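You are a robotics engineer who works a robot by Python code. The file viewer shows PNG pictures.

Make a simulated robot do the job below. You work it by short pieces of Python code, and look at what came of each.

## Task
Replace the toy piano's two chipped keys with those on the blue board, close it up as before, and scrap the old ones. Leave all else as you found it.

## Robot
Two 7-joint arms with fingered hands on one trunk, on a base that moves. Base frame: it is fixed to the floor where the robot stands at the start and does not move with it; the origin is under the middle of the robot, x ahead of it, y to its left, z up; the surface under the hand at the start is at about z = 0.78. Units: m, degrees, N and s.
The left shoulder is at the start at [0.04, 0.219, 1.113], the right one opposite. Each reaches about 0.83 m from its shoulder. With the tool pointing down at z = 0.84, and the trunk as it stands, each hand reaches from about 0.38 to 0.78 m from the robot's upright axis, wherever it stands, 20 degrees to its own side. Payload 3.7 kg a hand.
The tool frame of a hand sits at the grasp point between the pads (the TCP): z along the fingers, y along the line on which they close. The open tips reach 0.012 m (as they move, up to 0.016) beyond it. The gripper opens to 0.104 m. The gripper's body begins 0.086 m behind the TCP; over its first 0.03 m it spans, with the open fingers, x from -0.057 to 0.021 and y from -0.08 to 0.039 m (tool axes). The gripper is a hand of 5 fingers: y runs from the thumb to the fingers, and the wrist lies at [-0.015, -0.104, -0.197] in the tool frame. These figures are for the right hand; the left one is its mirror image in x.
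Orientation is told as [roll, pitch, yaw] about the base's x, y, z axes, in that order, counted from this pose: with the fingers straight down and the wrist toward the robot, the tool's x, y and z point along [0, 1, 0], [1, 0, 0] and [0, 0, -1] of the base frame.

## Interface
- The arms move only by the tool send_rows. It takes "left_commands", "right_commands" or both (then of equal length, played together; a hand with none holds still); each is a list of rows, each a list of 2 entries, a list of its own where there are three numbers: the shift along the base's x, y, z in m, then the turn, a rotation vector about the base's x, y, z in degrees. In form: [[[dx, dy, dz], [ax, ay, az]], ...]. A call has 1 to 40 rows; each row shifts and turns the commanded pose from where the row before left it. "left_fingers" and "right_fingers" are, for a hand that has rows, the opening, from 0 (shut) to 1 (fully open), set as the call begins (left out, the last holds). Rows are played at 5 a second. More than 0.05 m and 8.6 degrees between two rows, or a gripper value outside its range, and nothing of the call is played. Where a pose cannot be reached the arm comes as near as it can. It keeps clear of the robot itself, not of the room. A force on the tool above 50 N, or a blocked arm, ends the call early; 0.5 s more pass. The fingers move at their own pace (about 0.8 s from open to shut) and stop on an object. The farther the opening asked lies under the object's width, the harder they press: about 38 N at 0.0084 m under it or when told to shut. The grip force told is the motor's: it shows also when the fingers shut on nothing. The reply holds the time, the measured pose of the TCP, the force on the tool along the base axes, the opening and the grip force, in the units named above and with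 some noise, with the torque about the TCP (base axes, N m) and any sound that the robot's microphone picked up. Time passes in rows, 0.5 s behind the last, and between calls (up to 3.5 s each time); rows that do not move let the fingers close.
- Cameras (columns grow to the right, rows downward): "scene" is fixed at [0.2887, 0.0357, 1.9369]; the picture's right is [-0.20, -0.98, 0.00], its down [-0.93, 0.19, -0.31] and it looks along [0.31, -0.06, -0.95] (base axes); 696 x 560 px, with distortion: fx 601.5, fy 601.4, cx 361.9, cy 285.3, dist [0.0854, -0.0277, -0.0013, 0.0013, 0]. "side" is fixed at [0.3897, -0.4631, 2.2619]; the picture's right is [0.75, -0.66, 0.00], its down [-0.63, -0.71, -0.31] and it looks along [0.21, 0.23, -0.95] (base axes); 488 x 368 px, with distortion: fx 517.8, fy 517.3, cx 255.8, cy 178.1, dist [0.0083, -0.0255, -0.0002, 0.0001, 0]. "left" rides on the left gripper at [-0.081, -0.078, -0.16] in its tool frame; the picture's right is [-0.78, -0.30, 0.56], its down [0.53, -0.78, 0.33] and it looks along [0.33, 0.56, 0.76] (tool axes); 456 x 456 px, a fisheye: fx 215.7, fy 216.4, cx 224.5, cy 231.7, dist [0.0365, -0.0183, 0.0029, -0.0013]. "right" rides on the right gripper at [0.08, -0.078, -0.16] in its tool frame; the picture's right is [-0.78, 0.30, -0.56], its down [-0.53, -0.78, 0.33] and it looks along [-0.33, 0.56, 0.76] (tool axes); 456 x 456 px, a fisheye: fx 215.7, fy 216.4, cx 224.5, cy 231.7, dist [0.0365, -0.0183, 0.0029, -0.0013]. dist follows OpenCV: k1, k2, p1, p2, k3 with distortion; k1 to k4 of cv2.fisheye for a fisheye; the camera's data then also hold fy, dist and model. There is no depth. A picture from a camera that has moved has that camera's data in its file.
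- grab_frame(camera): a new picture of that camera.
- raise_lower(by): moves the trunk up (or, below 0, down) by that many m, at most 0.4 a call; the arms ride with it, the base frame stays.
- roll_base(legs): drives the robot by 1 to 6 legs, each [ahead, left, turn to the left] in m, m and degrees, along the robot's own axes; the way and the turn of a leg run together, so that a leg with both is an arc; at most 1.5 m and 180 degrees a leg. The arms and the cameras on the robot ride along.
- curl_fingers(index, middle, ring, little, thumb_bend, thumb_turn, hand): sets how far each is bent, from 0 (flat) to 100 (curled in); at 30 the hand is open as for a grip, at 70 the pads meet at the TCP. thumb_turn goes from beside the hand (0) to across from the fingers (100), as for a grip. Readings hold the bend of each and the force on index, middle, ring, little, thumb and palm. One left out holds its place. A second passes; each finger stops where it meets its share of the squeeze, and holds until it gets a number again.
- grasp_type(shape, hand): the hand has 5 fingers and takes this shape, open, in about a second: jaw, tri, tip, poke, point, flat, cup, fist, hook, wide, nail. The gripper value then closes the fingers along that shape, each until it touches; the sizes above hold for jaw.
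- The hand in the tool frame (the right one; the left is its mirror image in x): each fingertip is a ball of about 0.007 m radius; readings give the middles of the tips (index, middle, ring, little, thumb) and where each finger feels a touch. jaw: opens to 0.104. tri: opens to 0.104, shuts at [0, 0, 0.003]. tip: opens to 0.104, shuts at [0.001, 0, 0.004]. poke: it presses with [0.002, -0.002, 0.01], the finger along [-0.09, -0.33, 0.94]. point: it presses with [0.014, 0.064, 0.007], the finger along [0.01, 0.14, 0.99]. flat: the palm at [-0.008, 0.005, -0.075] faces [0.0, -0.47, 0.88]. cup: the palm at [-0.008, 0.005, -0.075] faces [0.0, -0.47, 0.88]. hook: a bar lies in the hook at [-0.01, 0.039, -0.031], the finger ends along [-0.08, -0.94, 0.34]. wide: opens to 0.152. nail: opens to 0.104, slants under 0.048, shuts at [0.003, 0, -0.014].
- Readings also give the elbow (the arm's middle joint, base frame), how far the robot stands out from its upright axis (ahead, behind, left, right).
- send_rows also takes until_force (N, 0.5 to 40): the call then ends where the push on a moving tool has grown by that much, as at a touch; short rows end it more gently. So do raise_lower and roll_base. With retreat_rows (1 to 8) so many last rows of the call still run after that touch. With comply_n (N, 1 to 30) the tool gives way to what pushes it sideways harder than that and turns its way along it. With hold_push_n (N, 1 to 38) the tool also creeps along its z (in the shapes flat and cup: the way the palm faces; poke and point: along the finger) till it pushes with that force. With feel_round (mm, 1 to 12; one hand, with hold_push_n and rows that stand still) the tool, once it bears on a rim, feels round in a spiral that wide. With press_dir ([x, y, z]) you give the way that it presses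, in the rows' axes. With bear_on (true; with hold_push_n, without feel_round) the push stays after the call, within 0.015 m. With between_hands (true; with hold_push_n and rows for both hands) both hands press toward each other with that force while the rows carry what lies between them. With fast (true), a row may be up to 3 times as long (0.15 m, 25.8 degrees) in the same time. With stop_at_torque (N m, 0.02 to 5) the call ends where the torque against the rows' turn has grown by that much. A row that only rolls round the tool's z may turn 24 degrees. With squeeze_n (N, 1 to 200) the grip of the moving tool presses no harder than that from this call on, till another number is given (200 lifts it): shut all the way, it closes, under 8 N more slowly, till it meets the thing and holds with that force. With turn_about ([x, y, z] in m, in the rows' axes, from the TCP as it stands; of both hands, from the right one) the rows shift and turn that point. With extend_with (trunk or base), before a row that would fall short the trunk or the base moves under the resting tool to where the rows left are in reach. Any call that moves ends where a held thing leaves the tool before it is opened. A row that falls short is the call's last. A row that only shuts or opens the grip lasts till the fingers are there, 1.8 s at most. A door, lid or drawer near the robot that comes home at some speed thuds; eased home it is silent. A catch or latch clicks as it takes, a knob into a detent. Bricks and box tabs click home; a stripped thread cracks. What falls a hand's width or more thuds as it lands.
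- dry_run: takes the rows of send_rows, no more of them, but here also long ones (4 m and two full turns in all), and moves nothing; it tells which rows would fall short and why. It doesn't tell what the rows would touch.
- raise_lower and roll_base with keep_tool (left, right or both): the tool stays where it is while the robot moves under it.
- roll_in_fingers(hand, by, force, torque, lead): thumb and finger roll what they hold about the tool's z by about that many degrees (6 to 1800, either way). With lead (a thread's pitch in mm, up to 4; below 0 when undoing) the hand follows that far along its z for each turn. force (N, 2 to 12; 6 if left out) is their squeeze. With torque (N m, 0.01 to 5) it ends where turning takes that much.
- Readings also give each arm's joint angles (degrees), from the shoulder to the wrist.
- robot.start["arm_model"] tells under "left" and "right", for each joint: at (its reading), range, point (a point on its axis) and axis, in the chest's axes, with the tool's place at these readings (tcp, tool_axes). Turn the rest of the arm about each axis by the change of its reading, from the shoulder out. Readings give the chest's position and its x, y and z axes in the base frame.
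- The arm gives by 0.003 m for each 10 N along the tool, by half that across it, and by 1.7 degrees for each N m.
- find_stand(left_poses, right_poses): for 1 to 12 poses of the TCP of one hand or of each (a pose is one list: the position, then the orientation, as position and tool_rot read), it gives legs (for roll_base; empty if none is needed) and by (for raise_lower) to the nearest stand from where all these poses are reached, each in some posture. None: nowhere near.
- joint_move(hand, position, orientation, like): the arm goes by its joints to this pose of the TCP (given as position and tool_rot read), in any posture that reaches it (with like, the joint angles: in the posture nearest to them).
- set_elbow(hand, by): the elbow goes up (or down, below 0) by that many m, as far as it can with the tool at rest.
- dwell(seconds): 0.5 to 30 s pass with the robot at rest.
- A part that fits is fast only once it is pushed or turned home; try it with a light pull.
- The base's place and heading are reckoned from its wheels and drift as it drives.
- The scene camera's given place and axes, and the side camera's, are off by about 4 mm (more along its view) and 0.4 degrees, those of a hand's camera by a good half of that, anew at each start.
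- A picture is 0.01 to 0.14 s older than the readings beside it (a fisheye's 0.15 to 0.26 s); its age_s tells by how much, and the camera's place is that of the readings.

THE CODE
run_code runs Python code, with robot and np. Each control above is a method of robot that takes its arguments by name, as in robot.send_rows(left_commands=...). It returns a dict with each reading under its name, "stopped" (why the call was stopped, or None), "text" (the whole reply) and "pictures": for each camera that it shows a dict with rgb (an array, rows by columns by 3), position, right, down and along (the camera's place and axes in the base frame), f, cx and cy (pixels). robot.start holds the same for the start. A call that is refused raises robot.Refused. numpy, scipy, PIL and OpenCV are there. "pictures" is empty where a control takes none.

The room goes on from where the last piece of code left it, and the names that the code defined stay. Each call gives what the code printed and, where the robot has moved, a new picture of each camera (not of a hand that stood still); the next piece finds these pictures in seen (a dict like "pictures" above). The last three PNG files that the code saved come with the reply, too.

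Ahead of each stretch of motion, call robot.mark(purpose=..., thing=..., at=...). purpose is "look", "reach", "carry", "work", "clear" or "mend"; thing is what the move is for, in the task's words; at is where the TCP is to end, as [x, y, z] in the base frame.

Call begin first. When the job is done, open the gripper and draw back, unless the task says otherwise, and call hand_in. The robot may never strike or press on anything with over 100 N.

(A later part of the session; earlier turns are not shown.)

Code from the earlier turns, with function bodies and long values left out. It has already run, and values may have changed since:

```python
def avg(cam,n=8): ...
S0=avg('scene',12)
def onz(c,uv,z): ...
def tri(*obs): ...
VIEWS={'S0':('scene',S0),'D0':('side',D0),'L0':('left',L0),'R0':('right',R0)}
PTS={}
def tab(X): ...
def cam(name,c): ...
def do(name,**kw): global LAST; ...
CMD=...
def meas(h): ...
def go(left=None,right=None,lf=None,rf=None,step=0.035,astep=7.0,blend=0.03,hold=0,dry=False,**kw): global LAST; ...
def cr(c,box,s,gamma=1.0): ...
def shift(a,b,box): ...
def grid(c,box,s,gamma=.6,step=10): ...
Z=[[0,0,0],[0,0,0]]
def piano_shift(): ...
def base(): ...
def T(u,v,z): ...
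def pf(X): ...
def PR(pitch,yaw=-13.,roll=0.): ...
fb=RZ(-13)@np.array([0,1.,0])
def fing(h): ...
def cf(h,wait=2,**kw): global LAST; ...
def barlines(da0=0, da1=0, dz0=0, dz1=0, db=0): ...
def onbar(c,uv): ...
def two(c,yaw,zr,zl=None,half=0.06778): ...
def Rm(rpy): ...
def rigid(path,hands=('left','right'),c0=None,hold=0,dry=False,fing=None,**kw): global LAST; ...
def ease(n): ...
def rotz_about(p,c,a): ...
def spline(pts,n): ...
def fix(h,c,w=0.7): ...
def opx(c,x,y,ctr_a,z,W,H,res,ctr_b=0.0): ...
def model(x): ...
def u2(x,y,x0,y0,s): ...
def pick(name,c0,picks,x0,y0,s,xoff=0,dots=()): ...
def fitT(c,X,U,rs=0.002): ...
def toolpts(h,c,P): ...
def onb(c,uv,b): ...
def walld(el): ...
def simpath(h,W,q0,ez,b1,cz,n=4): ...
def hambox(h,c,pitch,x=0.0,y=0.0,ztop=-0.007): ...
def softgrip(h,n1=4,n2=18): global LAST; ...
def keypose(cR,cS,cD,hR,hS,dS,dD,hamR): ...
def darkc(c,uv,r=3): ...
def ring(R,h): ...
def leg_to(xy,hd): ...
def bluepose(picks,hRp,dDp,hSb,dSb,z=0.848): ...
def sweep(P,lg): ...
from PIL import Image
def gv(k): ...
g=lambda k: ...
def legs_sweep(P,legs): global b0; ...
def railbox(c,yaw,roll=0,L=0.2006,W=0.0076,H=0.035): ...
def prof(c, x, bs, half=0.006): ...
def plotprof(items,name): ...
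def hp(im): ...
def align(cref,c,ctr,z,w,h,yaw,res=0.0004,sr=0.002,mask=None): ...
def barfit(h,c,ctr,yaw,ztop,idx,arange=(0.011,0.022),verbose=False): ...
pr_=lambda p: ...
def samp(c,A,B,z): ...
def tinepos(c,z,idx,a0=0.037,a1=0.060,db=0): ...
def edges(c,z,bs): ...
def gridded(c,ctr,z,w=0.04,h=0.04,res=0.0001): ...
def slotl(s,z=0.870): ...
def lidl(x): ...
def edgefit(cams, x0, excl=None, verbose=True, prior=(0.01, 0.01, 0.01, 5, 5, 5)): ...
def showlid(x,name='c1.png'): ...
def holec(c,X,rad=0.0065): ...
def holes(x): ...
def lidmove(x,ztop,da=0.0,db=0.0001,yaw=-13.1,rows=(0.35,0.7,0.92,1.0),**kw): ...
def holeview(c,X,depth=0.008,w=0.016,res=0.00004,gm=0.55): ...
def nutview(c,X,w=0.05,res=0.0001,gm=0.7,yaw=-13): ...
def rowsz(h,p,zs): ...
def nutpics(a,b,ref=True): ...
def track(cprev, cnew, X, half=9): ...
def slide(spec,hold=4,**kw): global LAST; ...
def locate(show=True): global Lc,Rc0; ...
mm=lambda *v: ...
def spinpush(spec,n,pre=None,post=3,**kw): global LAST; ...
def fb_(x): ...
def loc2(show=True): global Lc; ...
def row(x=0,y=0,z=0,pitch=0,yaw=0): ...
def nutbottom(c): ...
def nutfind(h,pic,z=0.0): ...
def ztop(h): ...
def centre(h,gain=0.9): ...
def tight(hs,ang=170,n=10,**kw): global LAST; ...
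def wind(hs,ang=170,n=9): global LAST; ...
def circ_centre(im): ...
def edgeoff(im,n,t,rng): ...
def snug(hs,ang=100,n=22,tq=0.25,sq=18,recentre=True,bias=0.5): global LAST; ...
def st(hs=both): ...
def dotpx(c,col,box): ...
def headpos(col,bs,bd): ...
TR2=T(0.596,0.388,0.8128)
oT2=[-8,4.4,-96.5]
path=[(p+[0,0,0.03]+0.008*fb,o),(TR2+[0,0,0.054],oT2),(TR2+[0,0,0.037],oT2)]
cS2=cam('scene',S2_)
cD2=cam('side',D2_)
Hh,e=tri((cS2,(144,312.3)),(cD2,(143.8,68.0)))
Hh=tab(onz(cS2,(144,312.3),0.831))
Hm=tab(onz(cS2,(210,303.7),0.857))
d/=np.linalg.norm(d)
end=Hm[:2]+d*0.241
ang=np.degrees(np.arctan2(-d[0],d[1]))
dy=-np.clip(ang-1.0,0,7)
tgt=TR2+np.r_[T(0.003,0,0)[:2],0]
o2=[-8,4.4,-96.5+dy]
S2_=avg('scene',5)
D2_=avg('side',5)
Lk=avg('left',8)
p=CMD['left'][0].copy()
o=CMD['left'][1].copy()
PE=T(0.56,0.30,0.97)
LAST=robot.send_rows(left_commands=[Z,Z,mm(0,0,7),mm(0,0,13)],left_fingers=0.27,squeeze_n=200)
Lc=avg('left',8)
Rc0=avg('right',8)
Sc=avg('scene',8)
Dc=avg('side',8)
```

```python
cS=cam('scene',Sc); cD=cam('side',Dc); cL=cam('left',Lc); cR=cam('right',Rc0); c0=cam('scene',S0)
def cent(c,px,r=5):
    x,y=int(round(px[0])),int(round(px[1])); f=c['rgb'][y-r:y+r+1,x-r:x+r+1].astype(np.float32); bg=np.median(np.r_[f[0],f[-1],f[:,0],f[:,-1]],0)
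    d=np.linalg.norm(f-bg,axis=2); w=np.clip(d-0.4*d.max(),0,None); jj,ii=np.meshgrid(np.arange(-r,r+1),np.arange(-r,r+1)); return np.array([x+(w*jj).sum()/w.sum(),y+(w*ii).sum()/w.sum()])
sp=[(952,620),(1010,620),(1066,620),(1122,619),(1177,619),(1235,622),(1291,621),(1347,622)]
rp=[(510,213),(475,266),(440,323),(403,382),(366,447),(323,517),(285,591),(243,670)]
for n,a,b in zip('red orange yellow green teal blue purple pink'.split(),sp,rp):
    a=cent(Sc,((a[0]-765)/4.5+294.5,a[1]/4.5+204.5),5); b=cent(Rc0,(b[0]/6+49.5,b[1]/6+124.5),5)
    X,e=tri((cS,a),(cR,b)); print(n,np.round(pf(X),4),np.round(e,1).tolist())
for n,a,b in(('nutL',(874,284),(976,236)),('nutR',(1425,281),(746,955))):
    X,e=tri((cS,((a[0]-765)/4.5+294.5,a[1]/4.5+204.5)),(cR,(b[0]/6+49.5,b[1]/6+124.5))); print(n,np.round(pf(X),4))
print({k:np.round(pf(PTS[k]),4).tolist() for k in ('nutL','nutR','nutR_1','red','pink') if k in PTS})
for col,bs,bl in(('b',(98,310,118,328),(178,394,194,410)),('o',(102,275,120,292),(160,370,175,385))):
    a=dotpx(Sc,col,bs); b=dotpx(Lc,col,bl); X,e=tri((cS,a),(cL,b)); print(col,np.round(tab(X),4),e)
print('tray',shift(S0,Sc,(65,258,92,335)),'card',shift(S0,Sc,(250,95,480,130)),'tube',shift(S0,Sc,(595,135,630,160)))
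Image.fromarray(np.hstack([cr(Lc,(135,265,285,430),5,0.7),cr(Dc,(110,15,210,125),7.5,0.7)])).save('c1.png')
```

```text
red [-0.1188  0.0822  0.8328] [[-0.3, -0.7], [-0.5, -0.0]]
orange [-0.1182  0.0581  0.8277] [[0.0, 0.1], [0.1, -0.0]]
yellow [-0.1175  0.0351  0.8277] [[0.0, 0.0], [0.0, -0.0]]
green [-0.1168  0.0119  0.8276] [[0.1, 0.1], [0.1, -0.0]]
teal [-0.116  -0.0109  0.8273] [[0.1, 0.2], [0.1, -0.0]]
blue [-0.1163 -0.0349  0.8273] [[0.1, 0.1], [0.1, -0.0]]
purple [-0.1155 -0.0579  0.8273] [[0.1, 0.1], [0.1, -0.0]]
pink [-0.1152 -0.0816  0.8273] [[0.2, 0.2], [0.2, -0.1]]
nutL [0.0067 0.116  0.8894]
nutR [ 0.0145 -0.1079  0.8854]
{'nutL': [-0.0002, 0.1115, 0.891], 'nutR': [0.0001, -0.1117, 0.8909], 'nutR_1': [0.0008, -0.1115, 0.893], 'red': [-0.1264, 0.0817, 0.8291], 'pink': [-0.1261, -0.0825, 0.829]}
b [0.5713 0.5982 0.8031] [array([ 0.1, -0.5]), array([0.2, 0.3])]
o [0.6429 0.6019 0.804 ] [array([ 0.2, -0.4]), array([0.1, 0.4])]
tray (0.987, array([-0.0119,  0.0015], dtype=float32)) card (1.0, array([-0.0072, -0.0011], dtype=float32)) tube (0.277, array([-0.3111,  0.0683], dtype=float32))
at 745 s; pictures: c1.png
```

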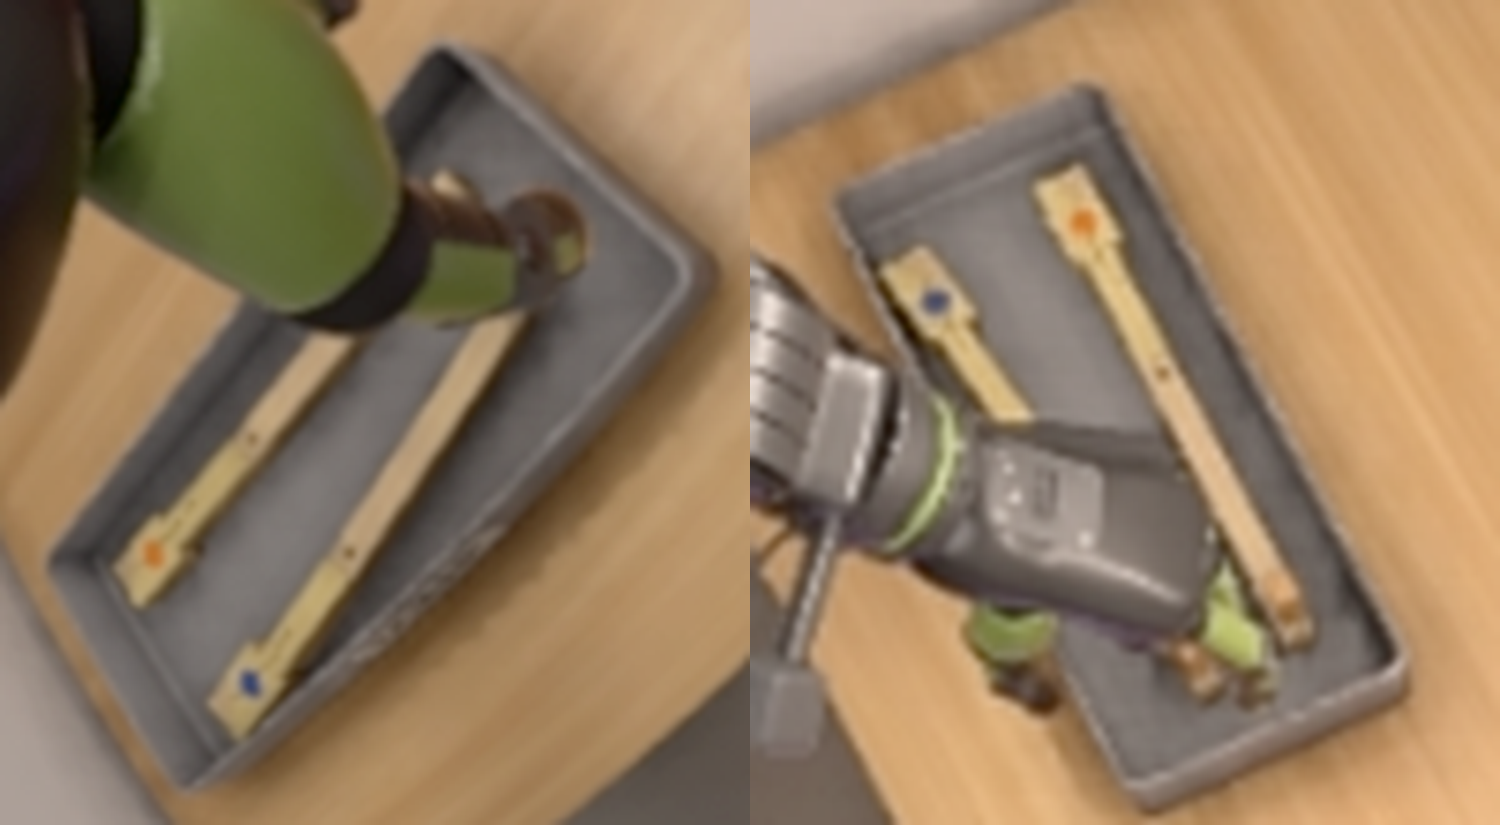

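```python
hd=np.radians(base()[2]+12.4); d=0.15
leg=[float(-d*np.cos(hd)),float(d*np.sin(hd)),0.0]; print(leg)
robot.mark(purpose='clear',thing='toy piano',at=(meas('right')[0]-np.r_[T(d,0,0)[:2],0]).tolist())
do('roll_base',legs=[leg])
Sc=avg('scene',8); Dc=avg('side',8)
Image.fromarray(np.vstack([cr(S0,(30,80,696,400),2,0.8),cr(Sc,(30,80,696,400),2,0.8)])).save('c1.png')
print('tube',shift(S0,Sc,(601,139,621,156)),'card',shift(S0,Sc,(250,95,480,130)),'tray',shift(S0,Sc,(65,258,92,335)),'piano',piano_shift())
```

```text
[-0.1446143106351165, 0.03983341762302132, 0.0]
t 746.8 stopped: None
  left [0.4679, 0.2064, 0.9717] [-0.1, -0.4, -40.2] F [-0.4, -0.4, 1.2] T [0.03, 0.02, -0.02] gap 0.0624 grip 0.0 ff [0.1, 0.0, 0.0, 0.0, 0.1, 0.0]
    q [85.6, 54.8, -73.9, 113.3, 82.7, -66.3, 16.2] elbow(tab) [0.103 0.543 1.104] chest z 1.1125
  right [0.4921, -0.1433, 0.9887] [0.3, 0.0, 70.9] F [0.1, -0.4, -0.5] T [0.03, 0.01, 0.03] gap 0.0395 grip 0.0 ff [0.0, 0.0, 0.0, 0.1, 0.0, 0.0]
    q [96.3, 58.2, -85.1, 99.2, 112.0, -66.5, -28.3] elbow(tab) [ 0.34  -0.372  1.136] chest z 1.1125
tube (0.414, array([-0.1351,  0.0755], dtype=float32)) card (1.0, array([-0.0077,  0.001 ], dtype=float32)) tray (0.987, array([-0.0172, -0.0188], dtype=float32)) piano (0.836, array([-0.4014, -4.8843], dtype=float32))
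at 747 s; pictures: scene, right, left, side, c1.png
```

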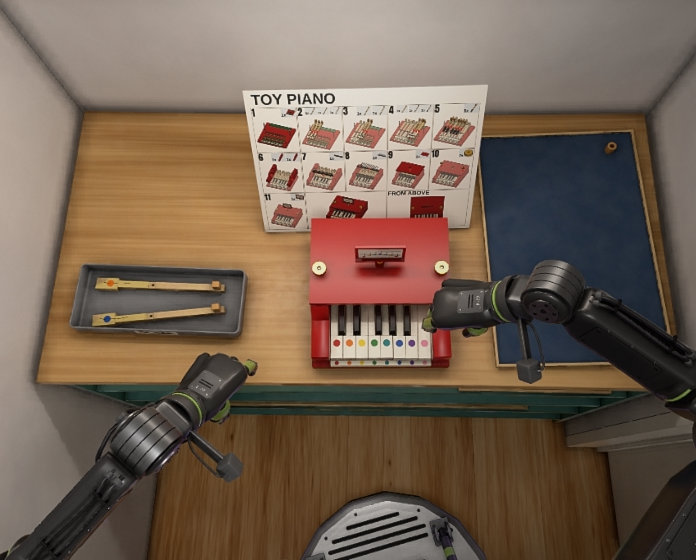

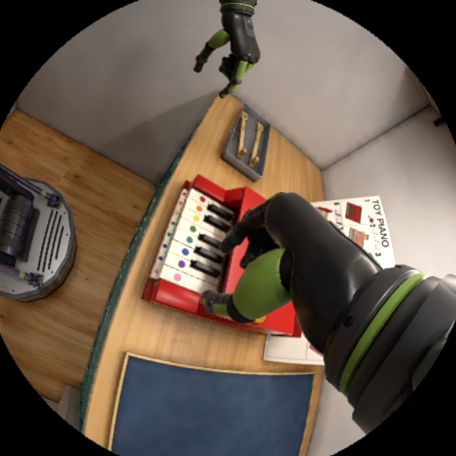

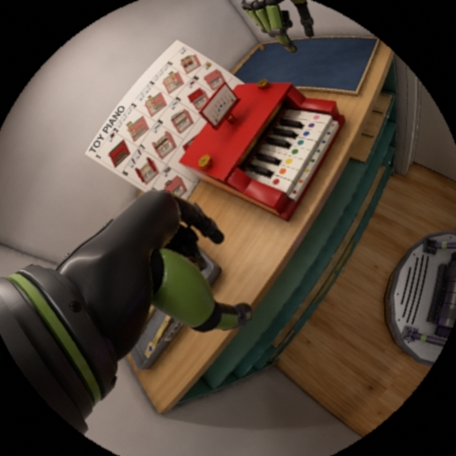

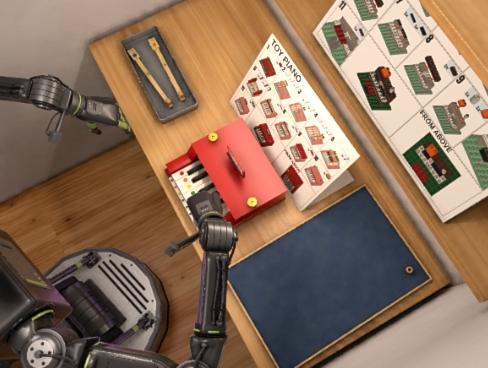

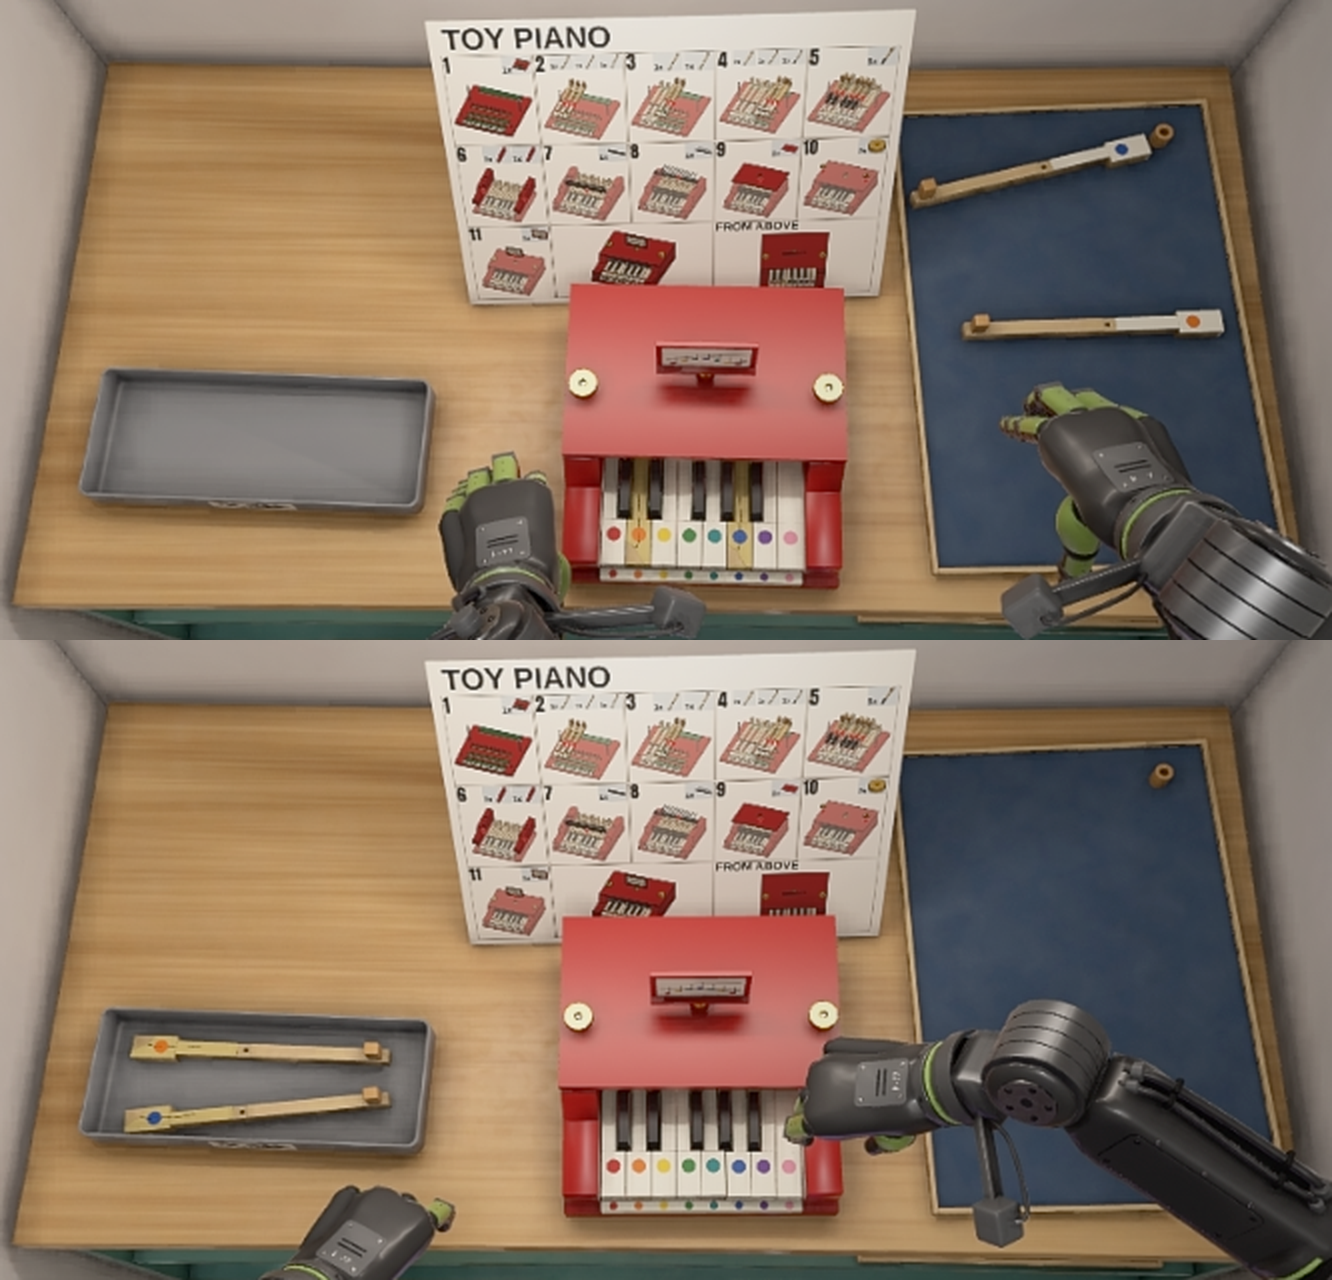

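Request:
hand_in()

```text
Handed in.
```

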